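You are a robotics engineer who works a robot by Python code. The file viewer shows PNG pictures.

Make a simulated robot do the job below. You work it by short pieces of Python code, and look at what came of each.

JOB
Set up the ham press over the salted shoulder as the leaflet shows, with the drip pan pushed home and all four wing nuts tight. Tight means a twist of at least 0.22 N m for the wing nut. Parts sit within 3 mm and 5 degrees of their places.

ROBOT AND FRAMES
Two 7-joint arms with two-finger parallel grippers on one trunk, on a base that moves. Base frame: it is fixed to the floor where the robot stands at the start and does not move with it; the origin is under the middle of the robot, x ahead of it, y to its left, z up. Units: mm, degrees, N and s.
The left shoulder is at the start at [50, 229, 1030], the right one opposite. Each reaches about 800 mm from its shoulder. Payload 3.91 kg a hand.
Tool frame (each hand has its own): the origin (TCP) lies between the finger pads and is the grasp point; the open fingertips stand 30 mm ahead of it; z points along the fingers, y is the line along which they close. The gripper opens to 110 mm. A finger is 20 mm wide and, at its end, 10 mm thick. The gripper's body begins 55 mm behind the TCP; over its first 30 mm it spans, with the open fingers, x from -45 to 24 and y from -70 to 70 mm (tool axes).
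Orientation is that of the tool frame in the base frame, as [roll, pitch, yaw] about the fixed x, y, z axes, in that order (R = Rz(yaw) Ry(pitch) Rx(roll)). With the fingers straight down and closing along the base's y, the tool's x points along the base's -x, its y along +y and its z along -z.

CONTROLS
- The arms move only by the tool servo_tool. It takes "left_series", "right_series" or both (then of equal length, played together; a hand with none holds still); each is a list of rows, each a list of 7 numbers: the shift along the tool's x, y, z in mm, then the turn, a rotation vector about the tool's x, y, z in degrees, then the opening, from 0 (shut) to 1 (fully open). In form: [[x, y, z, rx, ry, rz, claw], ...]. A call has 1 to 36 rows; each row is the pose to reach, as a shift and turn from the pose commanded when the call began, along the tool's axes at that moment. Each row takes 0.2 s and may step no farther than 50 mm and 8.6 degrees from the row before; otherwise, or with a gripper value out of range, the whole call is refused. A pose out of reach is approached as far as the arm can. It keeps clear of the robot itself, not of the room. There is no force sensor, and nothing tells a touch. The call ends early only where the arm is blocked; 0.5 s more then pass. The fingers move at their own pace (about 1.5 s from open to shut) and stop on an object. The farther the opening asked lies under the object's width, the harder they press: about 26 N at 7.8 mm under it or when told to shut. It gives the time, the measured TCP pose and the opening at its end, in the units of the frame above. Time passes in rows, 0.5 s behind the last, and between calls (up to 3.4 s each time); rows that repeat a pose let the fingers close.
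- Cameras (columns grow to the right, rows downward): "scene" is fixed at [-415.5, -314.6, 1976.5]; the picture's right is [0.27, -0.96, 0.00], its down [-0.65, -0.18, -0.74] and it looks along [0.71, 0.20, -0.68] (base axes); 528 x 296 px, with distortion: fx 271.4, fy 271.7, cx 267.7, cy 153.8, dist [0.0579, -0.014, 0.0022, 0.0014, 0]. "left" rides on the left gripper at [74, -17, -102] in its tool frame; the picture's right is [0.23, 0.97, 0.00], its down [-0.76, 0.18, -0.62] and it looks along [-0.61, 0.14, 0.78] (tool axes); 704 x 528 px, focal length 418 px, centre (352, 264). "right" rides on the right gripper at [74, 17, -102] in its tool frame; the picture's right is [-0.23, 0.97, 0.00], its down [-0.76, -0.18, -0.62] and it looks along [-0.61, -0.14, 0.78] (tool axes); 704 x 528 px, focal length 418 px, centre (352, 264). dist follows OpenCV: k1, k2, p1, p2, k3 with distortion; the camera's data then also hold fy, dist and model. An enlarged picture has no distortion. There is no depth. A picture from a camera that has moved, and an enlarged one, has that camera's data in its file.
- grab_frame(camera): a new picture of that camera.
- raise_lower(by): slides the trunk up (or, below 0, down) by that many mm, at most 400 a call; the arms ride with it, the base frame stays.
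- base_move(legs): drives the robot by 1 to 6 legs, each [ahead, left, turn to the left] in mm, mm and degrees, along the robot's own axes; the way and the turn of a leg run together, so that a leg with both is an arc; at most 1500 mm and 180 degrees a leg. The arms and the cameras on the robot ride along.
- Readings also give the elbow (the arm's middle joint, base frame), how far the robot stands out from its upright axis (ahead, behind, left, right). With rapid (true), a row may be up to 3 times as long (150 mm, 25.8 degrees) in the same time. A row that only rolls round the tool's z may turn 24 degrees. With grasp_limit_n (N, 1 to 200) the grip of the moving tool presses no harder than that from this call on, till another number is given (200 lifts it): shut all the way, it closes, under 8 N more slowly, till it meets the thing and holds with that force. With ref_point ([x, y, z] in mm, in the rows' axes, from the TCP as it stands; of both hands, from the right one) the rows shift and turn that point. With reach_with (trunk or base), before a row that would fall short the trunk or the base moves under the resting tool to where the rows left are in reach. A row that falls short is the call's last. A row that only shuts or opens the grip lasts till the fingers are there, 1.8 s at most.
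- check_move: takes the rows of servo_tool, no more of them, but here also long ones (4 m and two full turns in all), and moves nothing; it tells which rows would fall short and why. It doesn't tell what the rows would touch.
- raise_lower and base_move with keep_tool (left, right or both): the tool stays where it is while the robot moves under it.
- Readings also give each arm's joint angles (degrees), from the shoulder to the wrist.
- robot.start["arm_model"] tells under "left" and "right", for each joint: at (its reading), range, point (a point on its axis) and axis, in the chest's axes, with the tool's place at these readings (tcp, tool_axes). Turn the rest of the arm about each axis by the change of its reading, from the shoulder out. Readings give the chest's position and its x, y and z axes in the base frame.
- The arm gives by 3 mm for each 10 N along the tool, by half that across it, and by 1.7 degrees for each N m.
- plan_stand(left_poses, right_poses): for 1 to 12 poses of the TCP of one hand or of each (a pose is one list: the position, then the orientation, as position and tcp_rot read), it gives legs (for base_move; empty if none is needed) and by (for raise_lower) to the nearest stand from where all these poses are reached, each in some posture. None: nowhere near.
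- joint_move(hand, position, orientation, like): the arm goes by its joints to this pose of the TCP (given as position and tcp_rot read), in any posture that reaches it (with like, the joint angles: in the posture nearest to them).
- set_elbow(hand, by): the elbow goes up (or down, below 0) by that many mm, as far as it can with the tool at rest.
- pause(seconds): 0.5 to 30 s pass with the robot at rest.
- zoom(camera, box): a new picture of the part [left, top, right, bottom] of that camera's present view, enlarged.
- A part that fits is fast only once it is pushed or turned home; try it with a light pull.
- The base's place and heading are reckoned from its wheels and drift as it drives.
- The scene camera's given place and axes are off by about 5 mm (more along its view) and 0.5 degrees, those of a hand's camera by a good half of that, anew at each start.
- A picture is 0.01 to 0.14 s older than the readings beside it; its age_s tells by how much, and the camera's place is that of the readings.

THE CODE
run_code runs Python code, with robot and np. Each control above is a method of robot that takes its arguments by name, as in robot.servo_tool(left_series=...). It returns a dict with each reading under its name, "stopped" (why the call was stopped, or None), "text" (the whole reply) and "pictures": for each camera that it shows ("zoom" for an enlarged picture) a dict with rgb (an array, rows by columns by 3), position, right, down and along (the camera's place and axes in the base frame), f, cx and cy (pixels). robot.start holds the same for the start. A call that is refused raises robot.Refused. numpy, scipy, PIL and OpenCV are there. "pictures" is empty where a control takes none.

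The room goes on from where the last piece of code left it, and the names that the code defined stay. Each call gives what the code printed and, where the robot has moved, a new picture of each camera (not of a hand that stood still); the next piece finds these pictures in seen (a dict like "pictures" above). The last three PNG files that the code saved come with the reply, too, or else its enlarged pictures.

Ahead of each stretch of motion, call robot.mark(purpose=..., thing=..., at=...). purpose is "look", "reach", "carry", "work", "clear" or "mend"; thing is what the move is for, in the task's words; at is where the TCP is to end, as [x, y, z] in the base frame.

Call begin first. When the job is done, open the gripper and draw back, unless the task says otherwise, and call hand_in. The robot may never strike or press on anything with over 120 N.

Request:
begin()

```text
The code runs in /workdir/runs/start0.
clock: 0.0
left_position: [351.5, -31.9, 1194.8]
left_tcp_rot: [180.0, 0.0, -180.0]
left_grip_width: 110.1
left_joint angles: [133.2, 2.5, -79.5, 66.1, -51.8, 115.2, -103.4]
left_elbow: [270.7, 224.4, 1244.7]
right_position: [342.1, -331.6, 1175.4]
right_tcp_rot: [-180.0, 0.0, -180.0]
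right_grip_width: 110.1
right_joint angles: [-7.1, 132.5, 39.0, 91.0, -43.6, 110.7, -152.1]
right_elbow: [93.7, -449.0, 1245.8]
trunk travel left (down, up): [-250.0, 253.0]
robot x, y, heading: [-3.1, 4.9, 0.3]
stands out: [396.0, 295.0, 295.0, 522.0]
chest position: [-0.3, -0.9, 1029.9]
chest axes: [[1.0, 0.0, 0.0], [0.0, 1.0, 0.0], [0.0, 0.0, 1.0]]
at 0 s; pictures: scene, right, left
```

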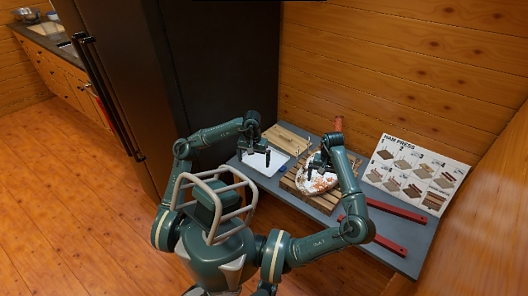

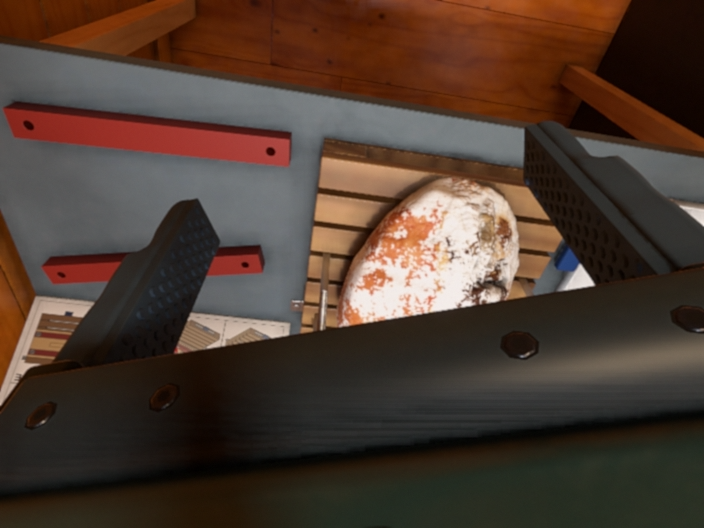

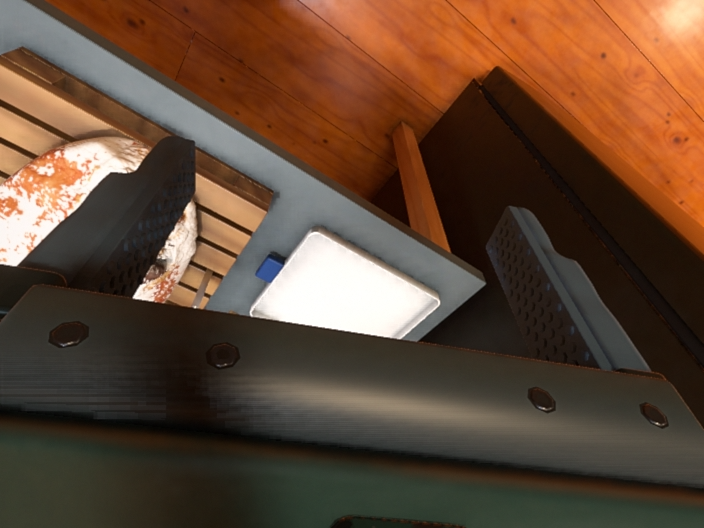

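```python
print(robot.start.keys())
print(robot.start['arm_model'])
for k,v in robot.start['pictures'].items():
    print(k,{a:(b if a!='rgb' else b.shape) for a,b in v.items()})
z1=robot.zoom(camera='scene',box=[355,125,480,225])
z2=robot.zoom(camera='scene',box=[225,105,375,215])
z3=robot.zoom(camera='scene',box=[320,170,450,285])
for z in (z1,z2,z3):
    print({a:(b if a!='rgb' else b.shape) for a,b in z['pictures']['zoom'].items()})
```

```text
dict_keys(['stopped', 'text', 'clock', 'left_position', 'left_tcp_rot', 'left_grip_width', 'left_joint angles', 'left_elbow', 'right_position', 'right_tcp_rot', 'right_grip_width', 'right_joint angles', 'right_elbow', 'trunk travel left (down, up)', 'robot x, y, heading', 'stands out', 'chest position', 'chest axes', 'pictures', 'arm_model'])
{'left': {'at': [133.21, 2.55, -79.53, 66.13, -51.79, 115.16, -103.41], 'range': [[-66.0, 170.0], [-23.0, 147.0], [-147.0, 147.0], [2.0, 144.0], [-164.0, 164.0], [-115.0, 115.0], [-172.0, 172.0]], 'point': [[50.0, 164.6, 0.0], [50.0, 229.0, 0.0], [117.7, 233.1, 63.6], [273.9, 223.1, 215.3], [308.1, 147.4, 267.3], [350.9, -32.2, 354.1], [350.9, -32.2, 299.1]], 'axis': [[0.0, -1.0, 0.0], [-0.6847, 0.0, 0.7288], [-0.7281, -0.0444, -0.684], [0.6792, -0.1815, -0.7112], [-0.2101, 0.8804, -0.4252], [0.9727, 0.2321, 0.0], [0.0, 0.0001, 1.0]], 'slides': [False, False, False, False, False, False, False], 'tcp': [350.9, -32.2, 164.1], 'tool_axes': [[-1.0, -0.0002, 0.0], [-0.0002, 1.0, -0.0001], [0.0, -0.0001, -1.0]]}, 'right': {'at': [-7.08, 132.54, 39.05, 90.97, -43.64, 110.69, -152.05], 'range': [[-66.0, 170.0], [-23.0, 147.0], [-147.0, 147.0], [2.0, 144.0], [-164.0, 164.0], [-115.0, 115.0], [-172.0, 172.0]], 'point': [[50.0, -164.6, 0.0], [50.0, -229.0, 0.0], [57.7, -297.5, 62.4], [92.4, -448.9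, 215.3], [173.7, -421.4, 262.8], [342.2, -332.0, 334.9], [342.3, -332.0, 279.9]], 'axis': [[0.0, -1.0, 0.0], [-0.9924, 0.0, 0.1232], [0.0833, -0.7368, 0.6709], [-0.5546, 0.5251, 0.6455], [0.8264, 0.4383, 0.3535], [-0.4686, 0.8834, -0.0001], [0.0001, 0.0, -1.0]], 'slides': [False, False, False, False, False, False, False], 'tcp': [342.3, -332.0, 144.9], 'tool_axes': [[-1.0, 0.0001, -0.0001], [0.0001, 1.0, 0.0], [0.0001, 0.0, -1.0]]}}
scene {'position': array([-415.5, -314.6, 1976.5]), 'right': array([ 0.2732, -0.962 ,  0.    ]), 'down': array([-0.65  , -0.1846, -0.7372]), 'along': array([ 0.7091,  0.2014, -0.6757]), 'f': 271.4, 'cx': 267.7, 'cy': 153.8, 'fy': 271.7, 'dist': array([ 0.0579, -0.014 ,  0.0022,  0.0014,  0.    ]), 'model': 'radial', 'age_s': 0.026, 'rgb': (296, 528, 3)}
right {'position': array([ 268.1, -315.7, 1277.8]), 'right': array([ 2.270e-01,  9.739e-01, -1.000e-04]), 'down': array([ 0.7609, -0.1773,  0.6242]), 'along': array([ 0.6079, -0.1418, -0.7813]), 'f': 417.6, 'cx': 352.0, 'cy': 264.0, 'age_s': 0.03, 'rgb': (528, 704, 3)}
left {'position': array([ 277.8,  -50.7, 1296.5]), 'right': array([-2.262e-01,  9.741e-01,  4.000e-04]), 'down': array([0.762 , 0.1767, 0.623 ]), 'along': array([ 0.6068,  0.1413, -0.7823]), 'f': 417.6, 'cx': 352.0, 'cy': 264.0, 'age_s': 0.033, 'rgb': (528, 704, 3)}
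{'position': array([-415.5, -314.6, 1976.5]), 'right': array([ 0.2732, -0.962 ,  0.    ]), 'down': array([-0.65  , -0.1846, -0.7372]), 'along': array([ 0.7091,  0.2014, -0.6757]), 'f': 813.3, 'cx': -173.6, 'cy': 85.6, 'age_s': 0.026, 'rgb': (296, 528, 3)}
{'position': array([-415.5, -314.6, 1976.5]), 'right': array([ 0.2732, -0.962 ,  0.    ]), 'down': array([-0.65  , -0.1846, -0.7372]), 'along': array([ 0.7091,  0.2014, -0.6757]), 'f': 734.5, 'cx': 177.9, 'cy': 131.7, 'age_s': 0.026, 'rgb': (296, 528, 3)}
{'position': array([-415.5, -314.6, 1976.5]), 'right': array([ 0.2732, -0.962 ,  0.    ]), 'down': array([-0.65  , -0.1846, -0.7372]), 'along': array([ 0.7091,  0.2014, -0.6757]), 'f': 710.0, 'cx': -35.8, 'cy': -40.7, 'age_s': 0.026, 'rgb': (296, 528, 3)}
at 0 s; pictures: 002_zoom.png, 003_zoom.png, 004_zoom.png
```

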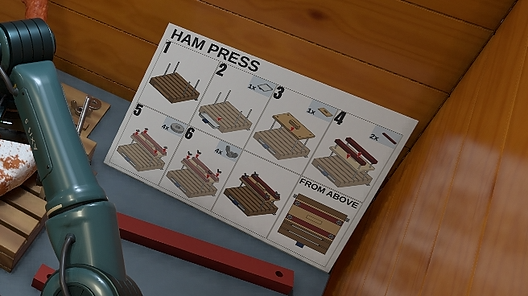

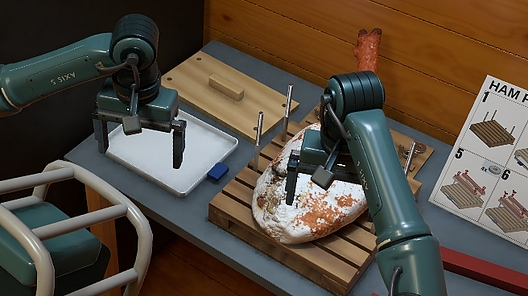

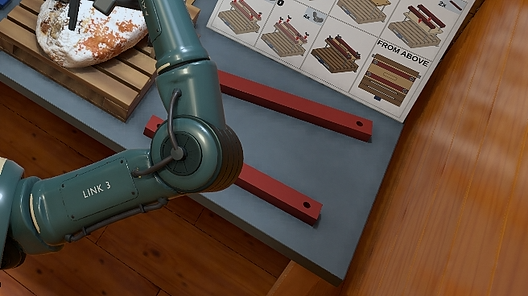

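```python
from PIL import Image
import cv2
def zm(cam,box,name=None,scale=2):
    z=robot.zoom(camera=cam,box=box)['pictures']['zoom']
    if name:
        im=Image.fromarray(z['rgb']); im=im.resize((int(im.width*scale),int(im.height*scale)),Image.LANCZOS); im.save(name)
    return z
a=zm('scene',[365,138,430,175],'a.png',2.5)
b=zm('scene',[410,148,475,190],'b.png',2.5)
c=zm('scene',[360,158,425,200],'c.png',2.5)
print(a['f'],b['f'],c['f'])
```

```text
2196.8 1947.4 1928.2
at 0 s; pictures: a.png, b.png, c.png
```

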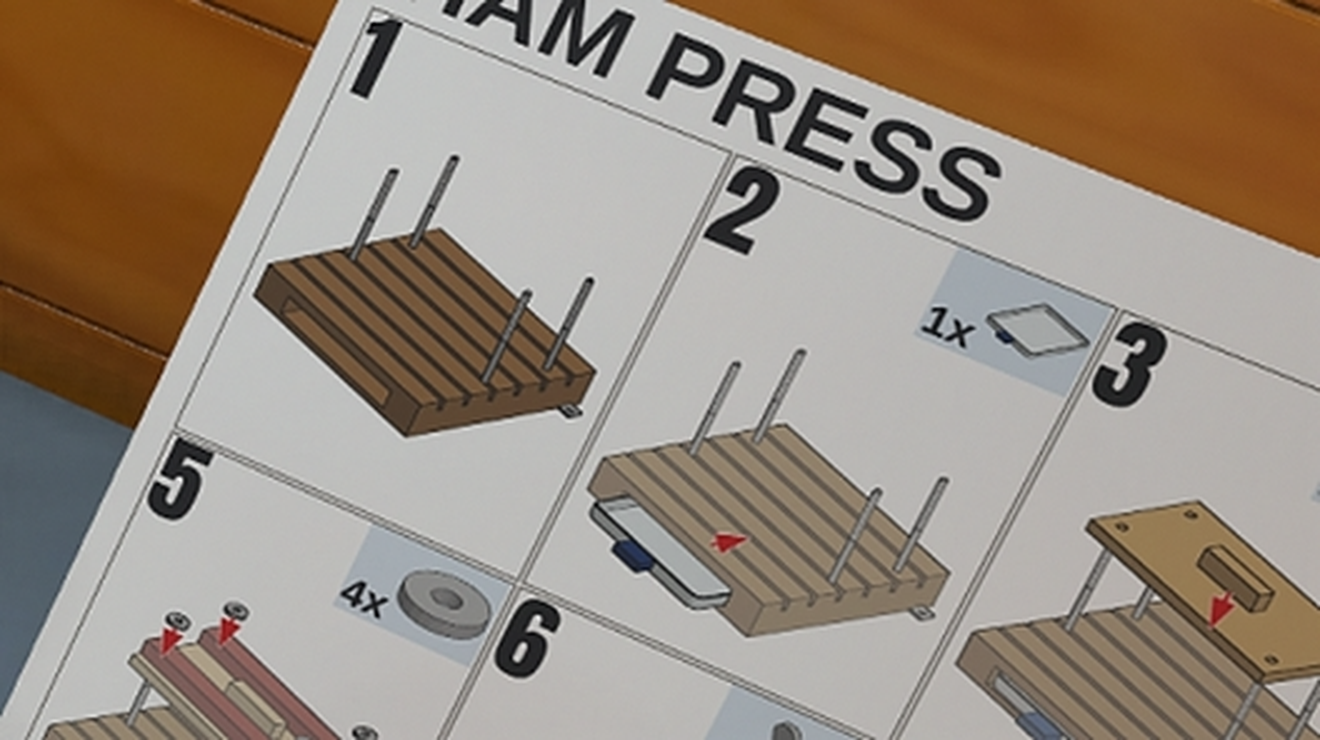

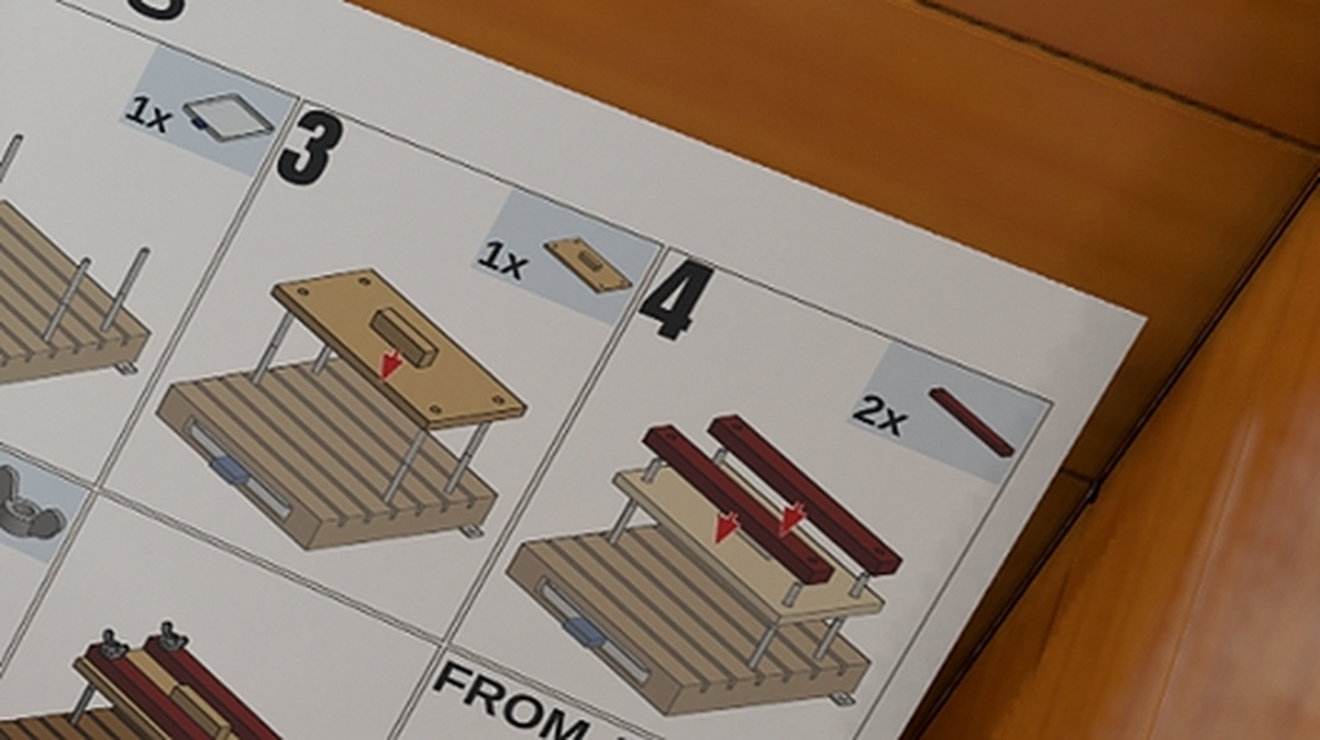

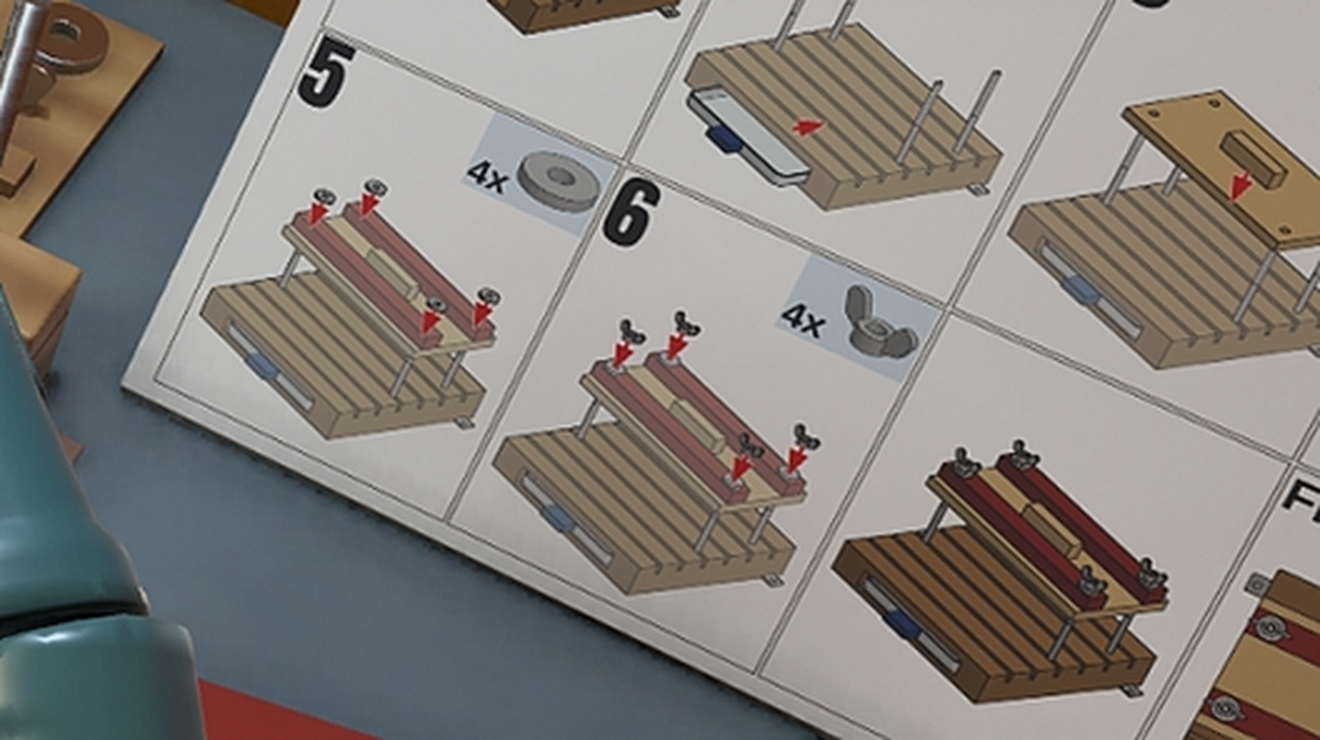

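```python
a=zm('scene',[395,180,460,220],'a.png',2.5)
b=zm('scene',[228,115,312,180],'b.png',2.5)
c=zm('scene',[275,130,365,215],'c.png',2.5)
```

```text
at 0 s; pictures: a.png, b.png, c.png
```

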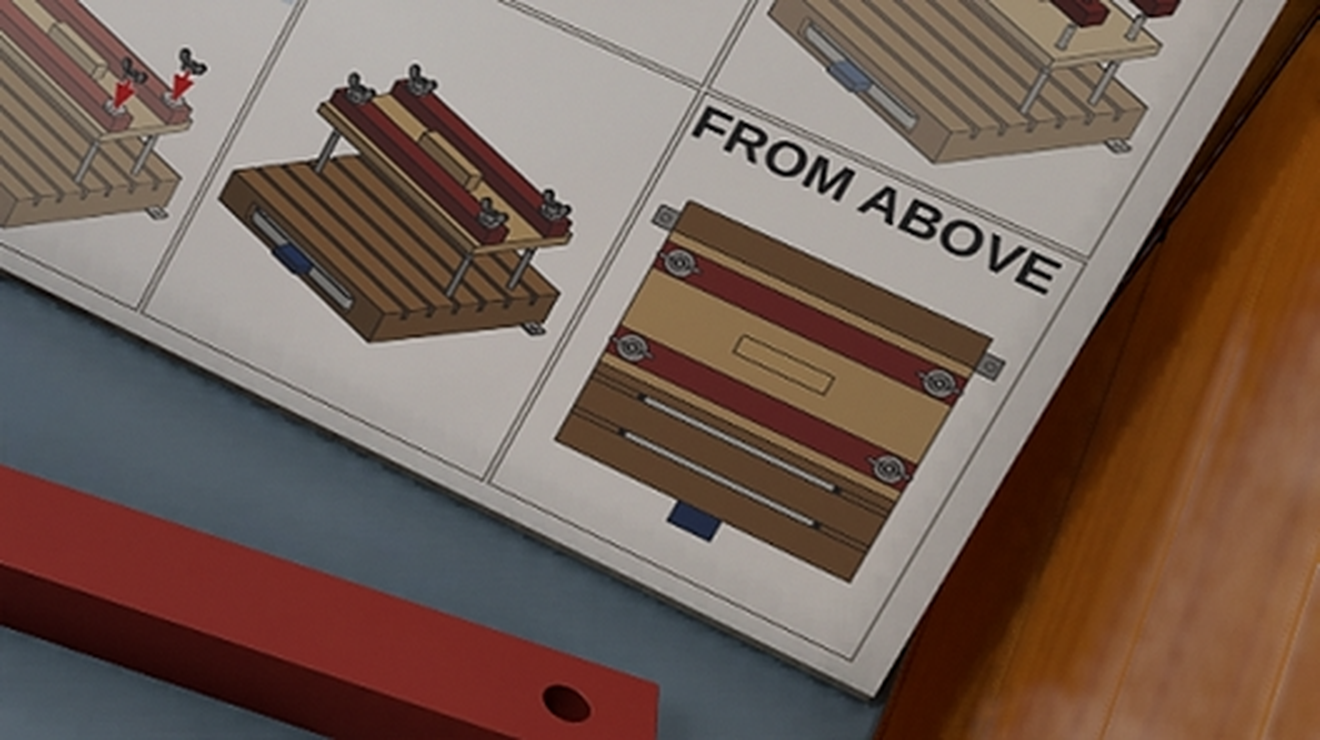

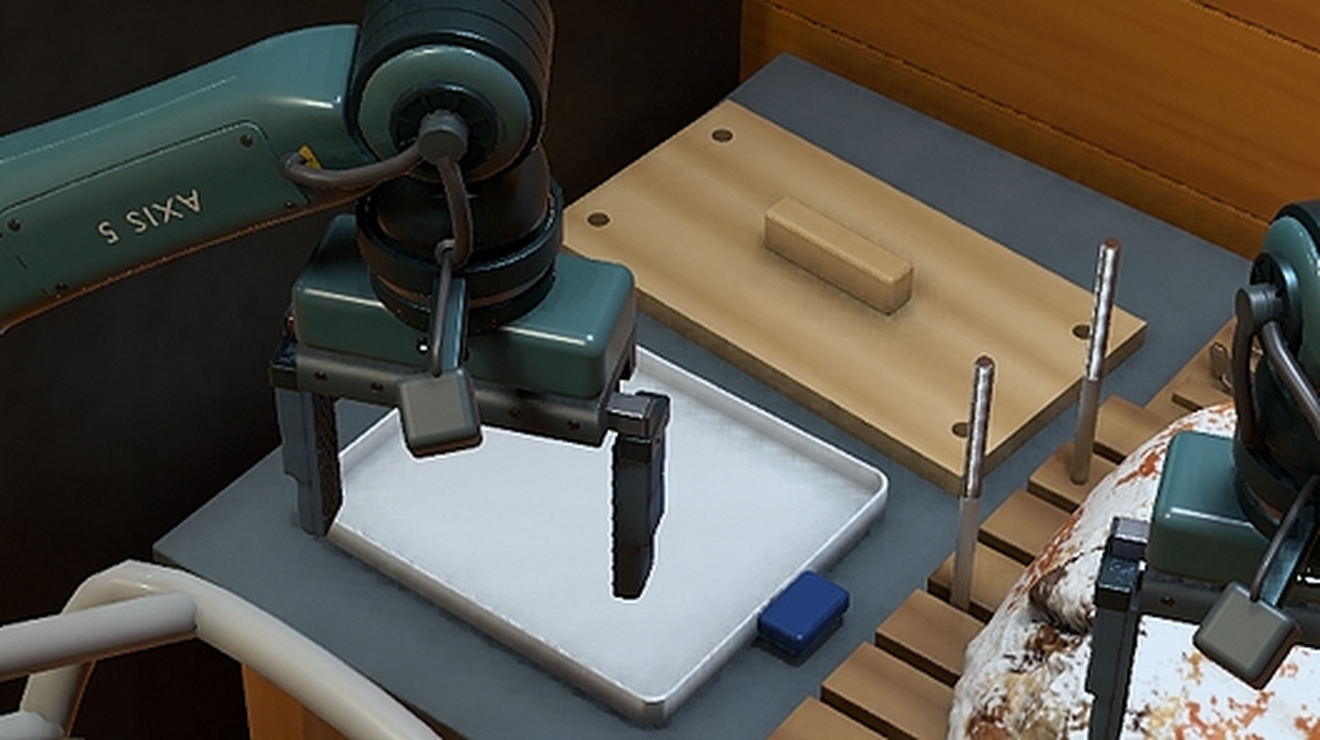

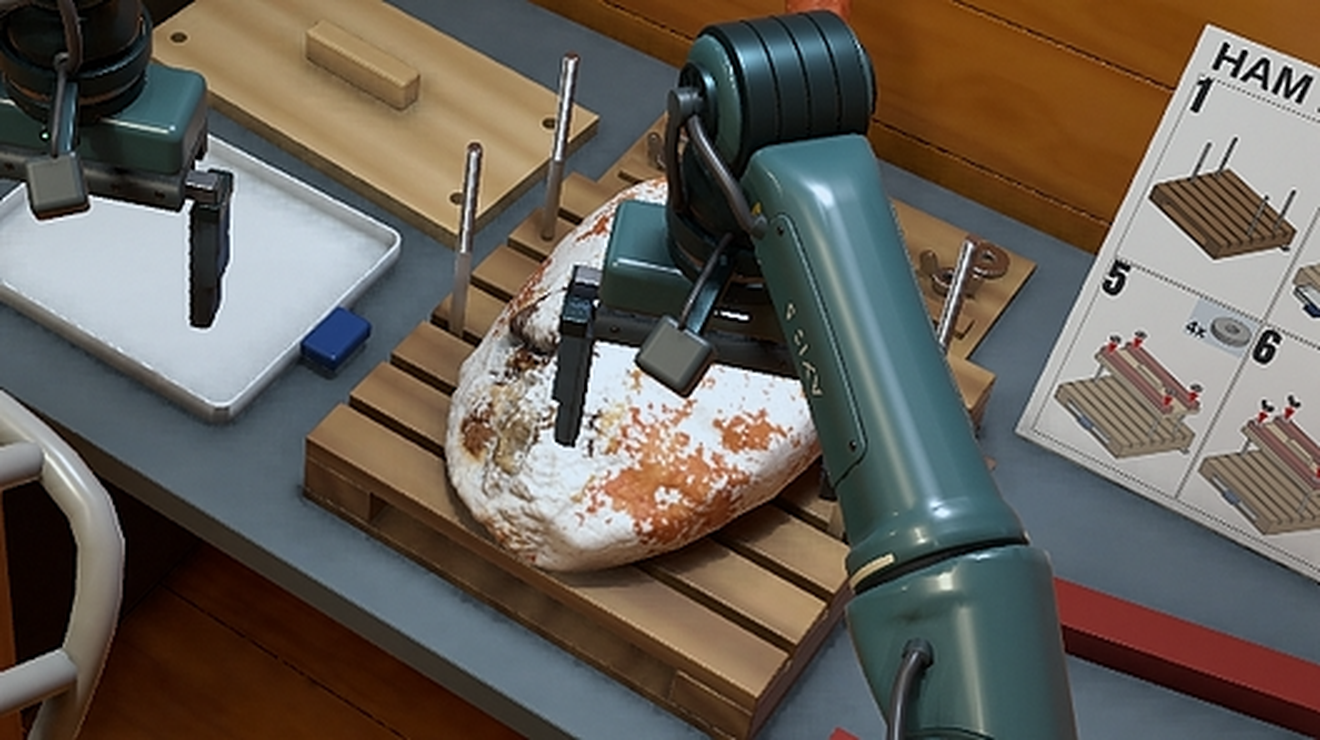

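```python
from scipy.spatial.transform import Rotation as Rot
def ray(p,u,v):
    f=p['f']; fy=p.get('fy',f)
    if 'dist' in p and p.get('dist') is not None:
        K=np.array([[f,0,p['cx']],[0,fy,p['cy']],[0,0,1]])
        x,y=cv2.undistortPoints(np.array([[[u,v]]],float),K,np.array(p['dist'],float))[0,0]
    else:
        x=(u-p['cx'])/f; y=(v-p['cy'])/fy
    d=np.array(p['along'])+x*np.array(p['right'])+y*np.array(p['down'])
    return np.array(p['position'],float),d/np.linalg.norm(d)
def onz(p,u,v,z):
    o,d=ray(p,u,v); return o+d*(z-o[2])/d[2]
def tri(*obs):
    A=np.zeros((3,3));b=np.zeros(3);rs=[]
    for p,u,v in obs:
        o,d=ray(p,u,v);M=np.eye(3)-np.outer(d,d);A+=M;b+=M@o;rs.append((o,d))
    X=np.linalg.solve(A,b)
    return X,[round(float(np.linalg.norm(np.cross(X-o,d))),1) for o,d in rs]
def proj(p,X):
    X=np.array(X,float)-p['position']
    x=X@p['right']/(X@p['along']);y=X@p['down']/(X@p['along'])
    if p.get('dist') is not None:
        k1,k2,p1,p2,k3=p['dist'];r2=x*x+y*y;s=1+k1*r2+k2*r2*r2
        x,y=x*s+2*p1*x*y+p2*(r2+2*x*x),y*s+p1*(r2+2*y*y)+2*p2*x*y
    return np.array([p['cx']+p['f']*x,p['cy']+p.get('fy',p['f'])*y])
def zs(cam,box,name=None,scale=2):
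    # zoom, returns a pic dict scaled to match the saved picture
    z=dict(robot.zoom(camera=cam,box=box)['pictures']['zoom'])
    im=Image.fromarray(z['rgb']); im=im.resize((int(im.width*scale),int(im.height*scale)),Image.LANCZOS)
    if name: im.save(name)
    z['rgb']=np.array(im); z['f']*=scale; z['cx']=z['cx']*scale; z['cy']=z['cy']*scale
    if 'fy' in z: z['fy']*=scale
    return z
np.set_printoptions(precision=1,suppress=True)
S_b=zs('scene',[228,115,312,180],None,2.5)
S_c=zs('scene',[275,130,365,215],None,2.5)
L0=zs('left',[180,130,500,370],'a.png',1.5)
R0=zs('right',[0,60,360,330],'b.png',1.5)
R0b=zs('right',[280,100,600,340],'c.png',1.5)
```

```text
at 0 s; pictures: a.png, b.png, c.png
```

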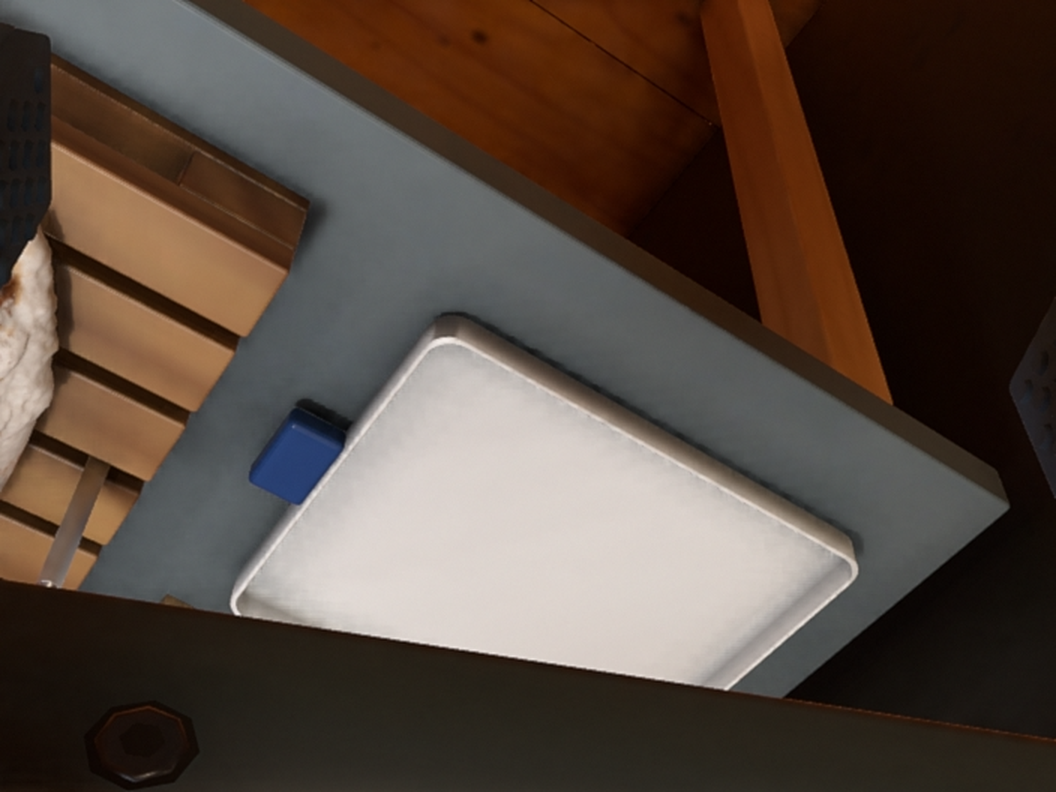

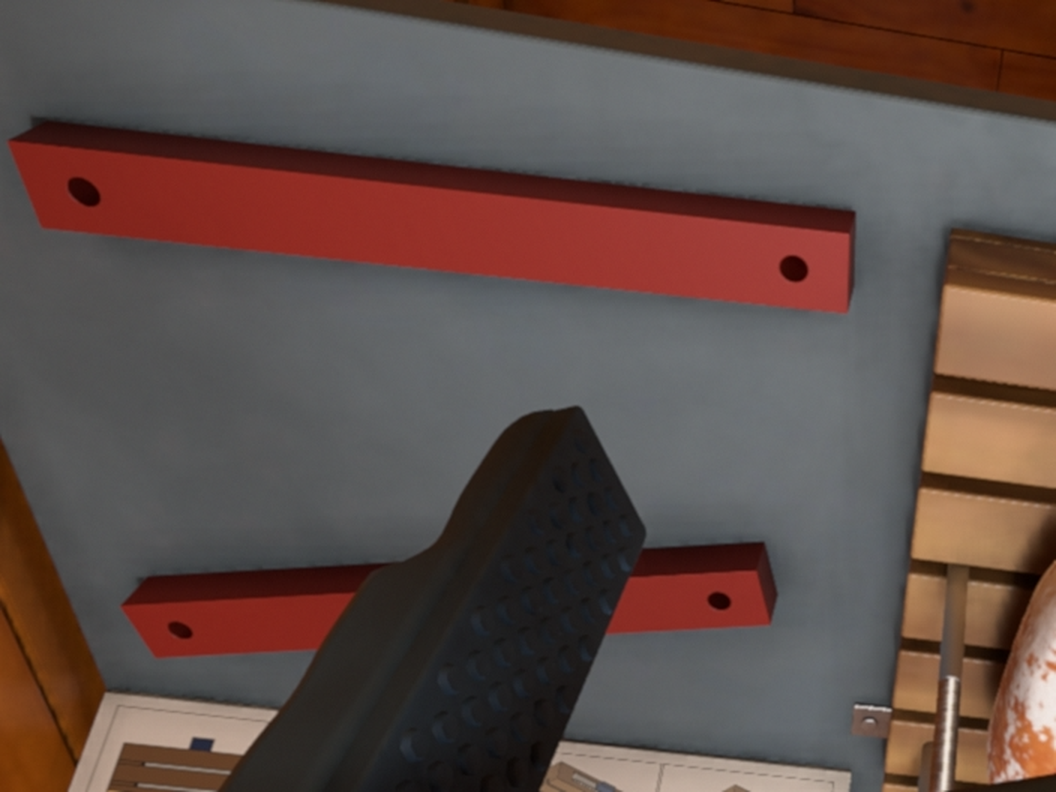

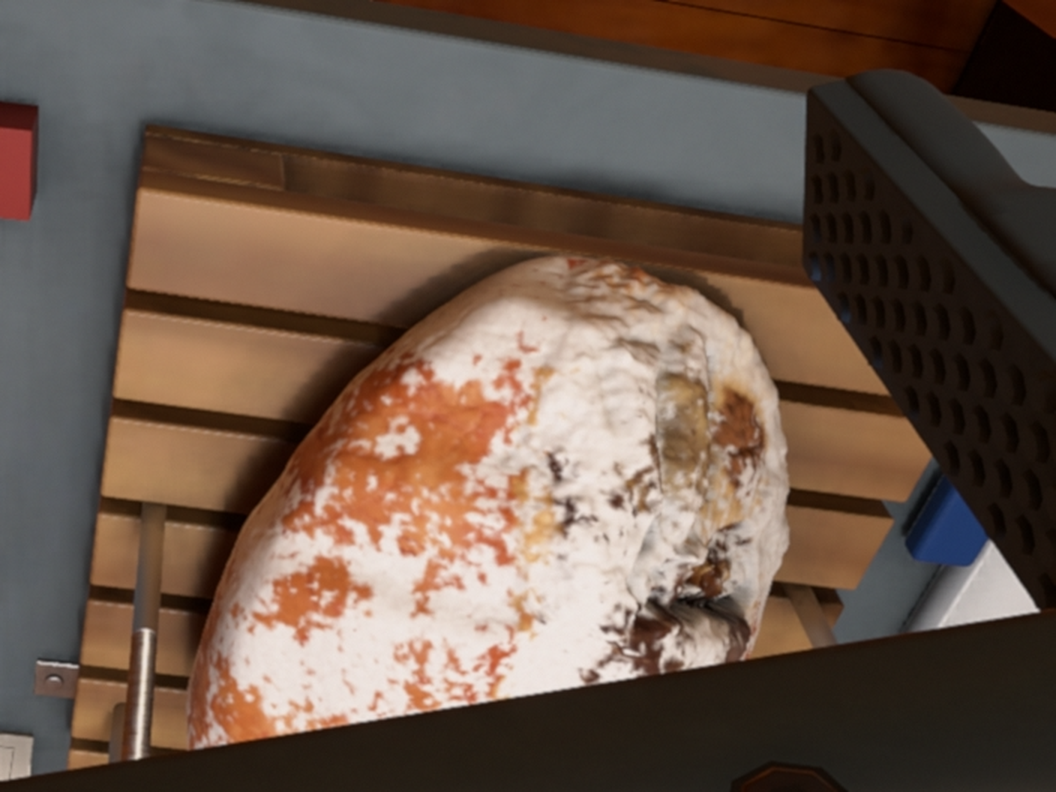

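```python
S_d=zs('scene',[330,185,450,275],'a.png',2.5)
print('table FL',tri((L0,1010,507),(S_b,153,548)))
print('press FL top',tri((L0,288,268),(S_c,305,438)))
print('press FL bot',tri((L0,309,203),(S_c,305,497)))
print('press FR top',tri((R0b,138,187),(S_c,762,700)))
print('pan FR',tri((L0,445,338),(S_b,652,702)))
print('pan handle',tri((L0,295,460),(S_b,804,606)))
print('rodL1 base',tri((L0,97,462),(S_c,457,331),(R0b,795,590)))
S_e=zs('scene',[312,110,372,170],'b.png',2.5)
S_f=zs('scene',[270,165,340,220],'c.png',2.5)
```

```text
table FL (array([652.6, 254.5, 808.3]), [5.4, 5.4])
press FL top (array([574.6, -95. , 844.9]), [5.1, 5.1])
press FL bot (array([580.5, -95.5, 782.2]), [4.6, 4.6])
press FR top (array([ 448.4, -394.9,  852.7]), [4.1, 4.1])
pan FR (array([608.1, -29.8, 820.9]), [4.2, 4.2])
pan handle (array([711.4, -84.7, 799. ]), [6.9, 6.9])
rodL1 base (array([ 708.7, -168.1,  823.8]), [4.8, 9.2, 4.5])
at 0 s; pictures: a.png, b.png, c.png
```

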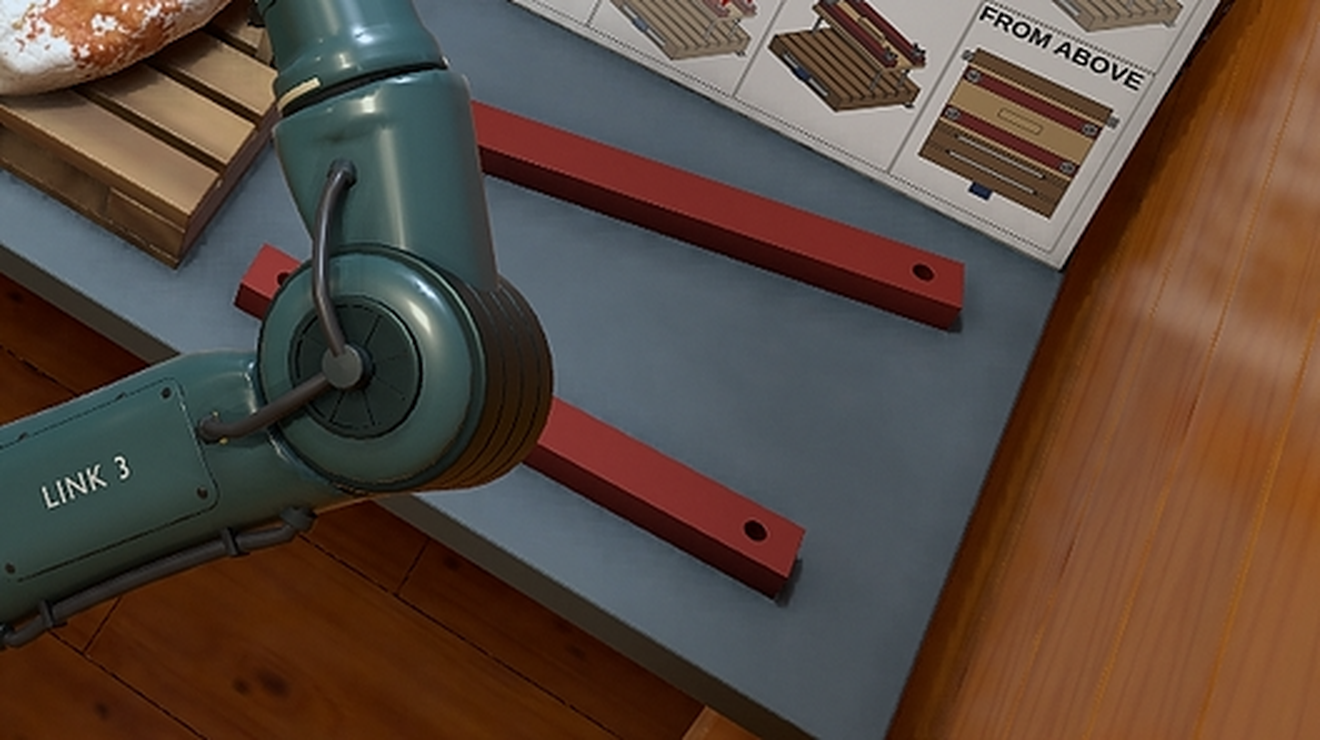

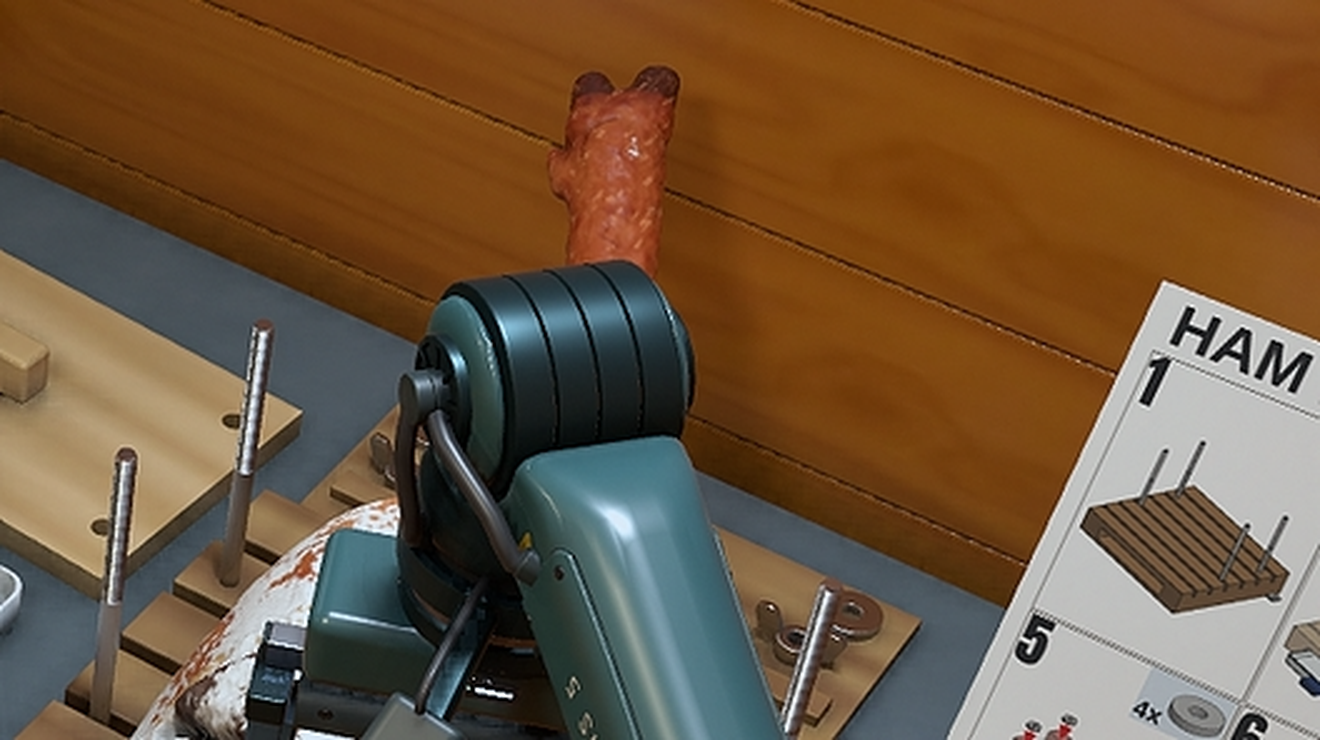

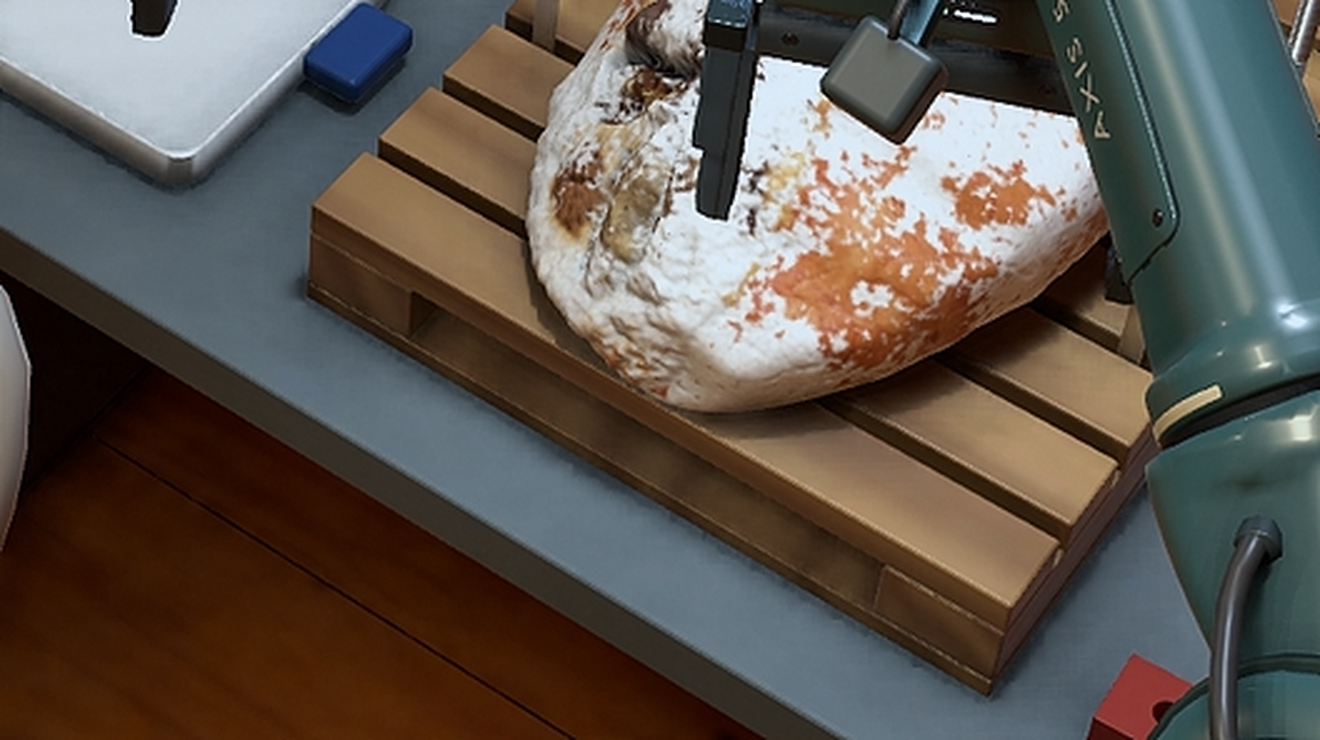

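```python
L1=zs('left',[160,190,320,320],'a.png',1.5)
R1=zs('right',[470,190,630,320],'b.png',1.5)
L2=zs('left',[0,30,280,240],'c.png',1.5)
```

```text
at 0 s; pictures: a.png, b.png, c.png
```

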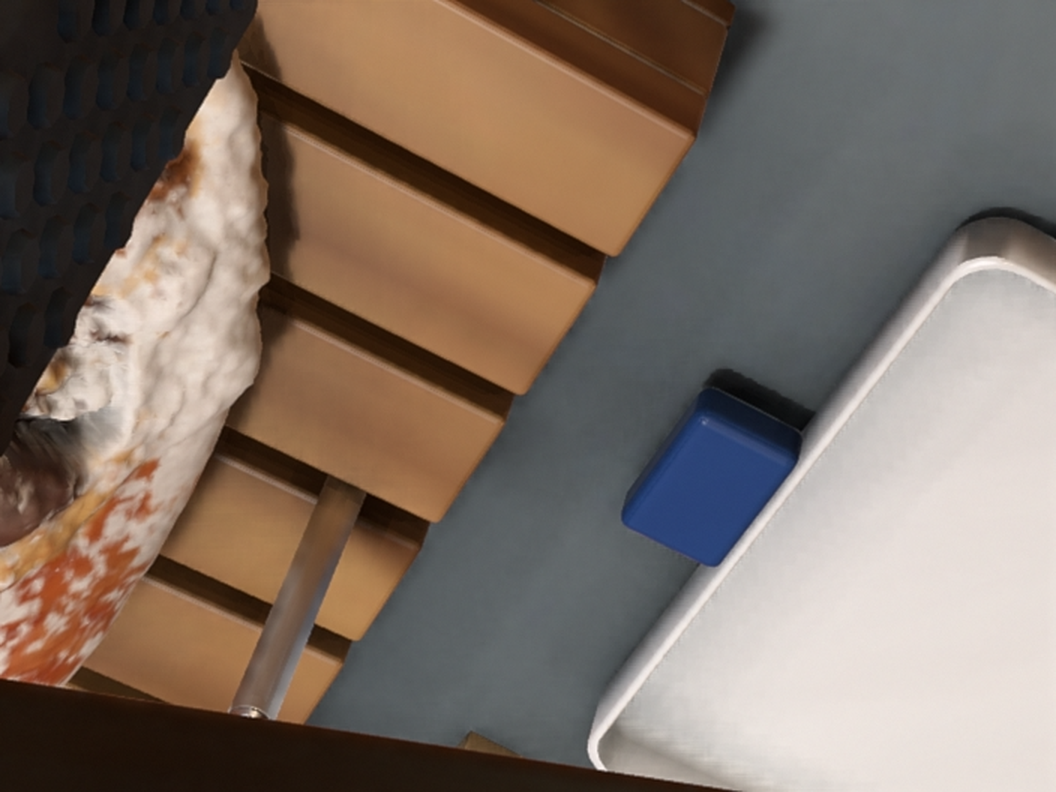

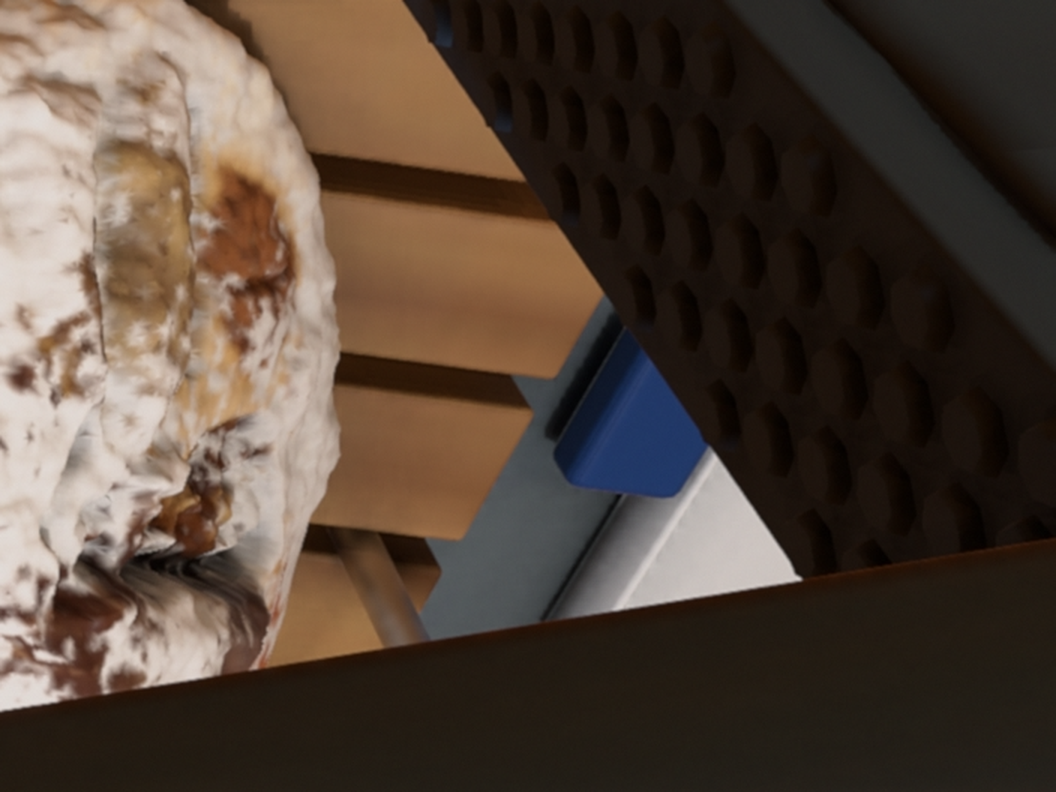

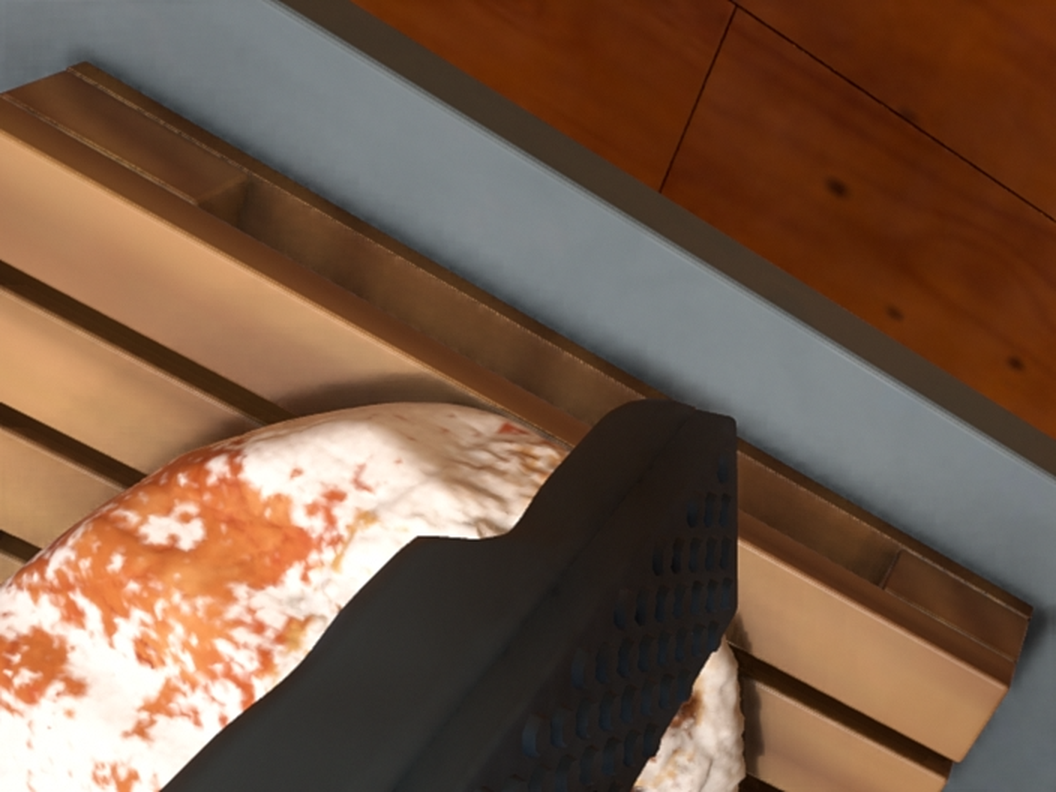

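```python
print('slat2 back corner',tri((L1,524,394),(R1,552,378)))
print('slat3 back corner',tri((L1,437,522),(R1,463,540)))
print('slat3 front corner',tri((L1,505,421),(R1,532,410)))
print('tab far-in corner',tri((L1,716,565),(R1,674,497)))
print('tab far-out corner',tri((L1,624,520),(R1,573,484)))
print('FR bottom',tri((L2,85,62),(R0b,147,125)))
print('slot R bottom',tri((L2,250,176),(R0b,284,154)))
print('slot R top',tri((L2,197,204),(R0b,285,191)))
print('white spot on ham',tri((L2,172,528),(R0b,398,438)))
print('orange spot',tri((L2,45,665),(R0b,318,590)))
```

```text
slat2 back corner (array([ 664.7, -125.3,  822.7]), [0.2, 0.2])
slat3 back corner (array([ 707.8, -143.2,  824.3]), [0.0, 0.0])
slat3 front corner (array([ 673.4, -129.1,  822.8]), [0.5, 0.5])
tab far-in corner (array([741.6, -77.8, 786.1]), [0.3, 0.3])
tab far-out corner (array([ 731.1, -103. ,  786.5]), [0.4, 0.4])
FR bottom (array([ 462.9, -396.7,  763.1]), [1.9, 1.9])
slot R bottom (array([ 481.6, -347. ,  774.9]), [2.2, 2.2])
slot R top (array([ 483. , -347.7,  803.4]), [1.6, 1.6])
white spot on ham (array([ 543.5, -323. ,  885.6]), [1.7, 1.7])
orange spot (array([ 592.8, -361.4,  897.4]), [0.0, 0.0])
at 0 s; pictures: none, as the robot has not moved
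```

```python
zt=766
pFL=onz(L2,1007,686,823); pFR=onz(R0b,138,187,823)
print(pFL,pFR,np.linalg.norm(pFL-pFR))
print('FL bot',onz(L2,1033,607,zt),'FR bot',onz(R0b,147,125,zt),onz(L2,85,62,zt))
print('slot L',onz(L2,901,549,zt+5),onz(L2,885,590,806),'slot R',onz(L2,250,176,zt+5),onz(R0b,284,154,zt+5))
d=pFL-pFR; yaw=np.degrees(np.arctan2(-d[0],d[1]));print('yaw',yaw)
O=(pFL+pFR)/2;O[2]=0
def toP(X):
    return Rot.from_euler('z',-yaw,degrees=True).apply(np.array(X)-O)
print(O)
for n,X in [('tableFL',onz(L0,1010,507,zt)),('table edge',onz(L2,275,0,zt)),('table edge',onz(L2,1056,478,zt)),('table edge R',onz(R0,1056,122,zt)),('table edge R',onz(R0,330,3,zt)),
 ('table left',onz(L0,790,695,zt)),
 ('pan c1',onz(L0,445,338,786)),('pan c2',onz(L0,858,572,786)),('pan c3',onz(L0,231,603,786)),('pan e',onz(L0,728,688,786)),
 ('tab',onz(L1,624,520,786)),('tab',onz(L1,716,565,786)),('tab',onz(L1,800,455,786)),('tab',onz(L1,700,418,786)),
 ('bar1 h',onz(R0,84,191,791)),('bar1 h',onz(R0,794,268,791)),('bar2 h',onz(R0,181,630,791)),('bar2 h',onz(R0,719,601,791)),
 ('rodL1',onz(L1,345,485,823)),('rodR1',onz(R0b,152,505,823)),('rodR2',onz(R0b,118,705,823)),
 ('leaflet',onz(R0,107,693,zt)),('leaflet',onz(R0,850,772,zt))]:
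    print(n,X,toP(X))
print('scene')
for n,X in [('tableFL',onz(S_b,153,548,zt)),('tableBL',onz(S_b,785,52,zt)),('pFL',onz(S_c,305,438,823)),('pFR',onz(S_c,762,700,823)),('pBR',onz(S_c,996,375,823)),
  ('board h',onz(S_b,721,135,784)),('board h',onz(S_b,598,219,784)),('board h',onz(S_b,1081,331,784)),('board h',onz(S_b,961,429,784)),
  ('board c',onz(S_b,728,100,784)),('board c',onz(S_b,1146,322,784)),('board c',onz(S_b,962,470,784)),
  ('rodL1',onz(S_c,457,331,823)),('rodL2',onz(S_c,548,236,823)),('tray c',onz(S_c,1035,262,772)),('washer',onz(S_c,985,258,778)),('nut',onz(S_c,950,280,790)),
  ('bar1 h',onz(S_d,755,530,791)),('bar2 h',onz(S_d,923,272,791)),('tab',onz(S_b,804,606,786)),('table R',onz(S_d,1060,270,zt)),('table R',onz(S_d,888,740,zt)),
  ('wall',onz(S_b,1250,262,zt))]:
    print(n,X,toP(X))
```

```text
[584.9 -94.2 823. ] [ 459.3 -396.2  823. ] 327.04963158622155
FL bot [584.8 -93.4 766. ] FR bot [ 459.8 -396.1  766. ] [ 463.8 -395.3  766. ]
slot L [ 569.  -142.6  771. ] [ 566.6 -140.9  806. ] slot R [ 485.5 -349.8  771. ] [ 480.9 -347.1  771. ]
yaw -22.577316806014807
[ 522.1 -245.2    0. ]
tableFL [679.4 275.1 766. ] [-54.4 540.8 766. ]
table edge [ 433.  -336.1  766. ] [ -47.4 -118.1  766. ]
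table edge [531.2 -91.2 766. ] [-50.7 145.6 766. ]
table edge R [ 426.2 -342.8  766. ] [ -51.1 -127.   766. ]
table edge R [ 319.  -605.5  766. ] [ -49.2 -410.7  766. ]
table left [841.8 212.1 766. ] [119.6 545.  766. ]
pan c1 [628.2 -25.3 786. ] [ 13.6 243.8 786. ]
pan c2 [722.9 205.6 786. ] [ 12.4 493.3 786. ]
pan c3 [ 818.  -105.4  786. ] [219.5 242.7 786. ]
pan e [822.7 167.  786. ] [119.4 496.  786. ]
tab [ 731.1 -103.   786. ] [138.4 211.5 786. ]
tab [741.3 -77.8 786. ] [138.1 238.7 786. ]
tab [698.9 -60.9 786. ] [ 92.5 238.1 786. ]
tab [692.6 -87.1 786. ] [ 96.8 211.4 786. ]
bar1 h [ 356.3 -727.8  791. ] [  32.2 -509.3  791. ]
bar1 h [ 451.9 -461.1  791. ] [  18.1 -226.4  791. ]
bar2 h [ 567.  -839.6  791. ] [ 269.7 -531.7  791. ]
bar2 h [ 612.3 -560.1  791. ] [ 204.2 -256.1  791. ]
rodL1 [ 702.3 -165.5  823. ] [135.8 142.8 823. ]
rodR1 [ 595.3 -428.4  823. ] [ 137.9 -141.1  823. ]
rodR2 [ 704.6 -474.8  823. ] [ 256.7 -142.   823. ]
leaflet [ 613.8 -938.1  766. ] [ 350.8 -604.6  766. ]
leaflet [ 771.9 -546.3  766. ] [ 346.2 -182.1  766. ]
scene
tableFL [697.2 280.2 766. ] [-40.  552.4 766. ]
tableBL [1254.5   54.5  766. ] [561.2 557.9 766. ]
pFL [599.5 -93.2 823. ] [ 13.2 170.1 823. ]
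pFR [ 473.3 -401.   823. ] [  14.7 -162.6  823. ]
pBR [ 780.2 -523.2  823. ] [ 345.  -157.6  823. ]
board h [1130.1   66.6  784. ] [441.7 521.3 784. ]
board h [1025.9  117.9  784. ] [325.8 528.7 784. ]
board h [1001.8 -187.6  784. ] [420.9 237.4 784. ]
board h [ 897.5 -136.3  784. ] [304.8 244.7 784. ]
board c [1167.7   71.8  784. ] [474.5 540.5 784. ]
board c [1020.6 -223.4  784. ] [451.9 211.5 784. ]
board c [ 863.8 -143.6  784. ] [276.5 225.  784. ]
rodL1 [ 722.3 -168.9  823. ] [155.6 147.3 823. ]
rodL2 [ 832.8 -212.3  823. ] [274.3 149.6 823. ]
tray c [ 957.8 -555.6  772. ] [ 521.5 -119.3  772. ]
washer [ 945.4 -519.2  778. ] [496.  -90.5 778. ]
nut [ 901.5 -494.   790. ] [445.8 -84.1 790. ]
bar1 h [ 369.6 -730.4  791. ] [  45.5 -506.6  791. ]
bar2 h [ 579.9 -842.4  791. ] [ 282.7 -529.2  791. ]
tab [733.1 -83.4 786. ] [132.7 230.4 786. ]
table R [ 626.2 -937.1  766. ] [ 361.8 -598.9  766. ]
table R [ 277.5 -799.4  766. ] [ -13.1 -605.7  766. ]
wall [1116.8 -274.8  766. ] [560.5 200.9 766. ]
at 0 s; pictures: none, as the robot has not moved
```

```python
S_r=zs('scene',[110,150,370,296],'a.png',2.5)
S_g=zs('scene',[210,100,330,190],'b.png',2.5)
R2=zs('right',[0,0,704,200],'c.png',1.5)
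```

```text
at 0 s; pictures: a.png, b.png, c.png
```

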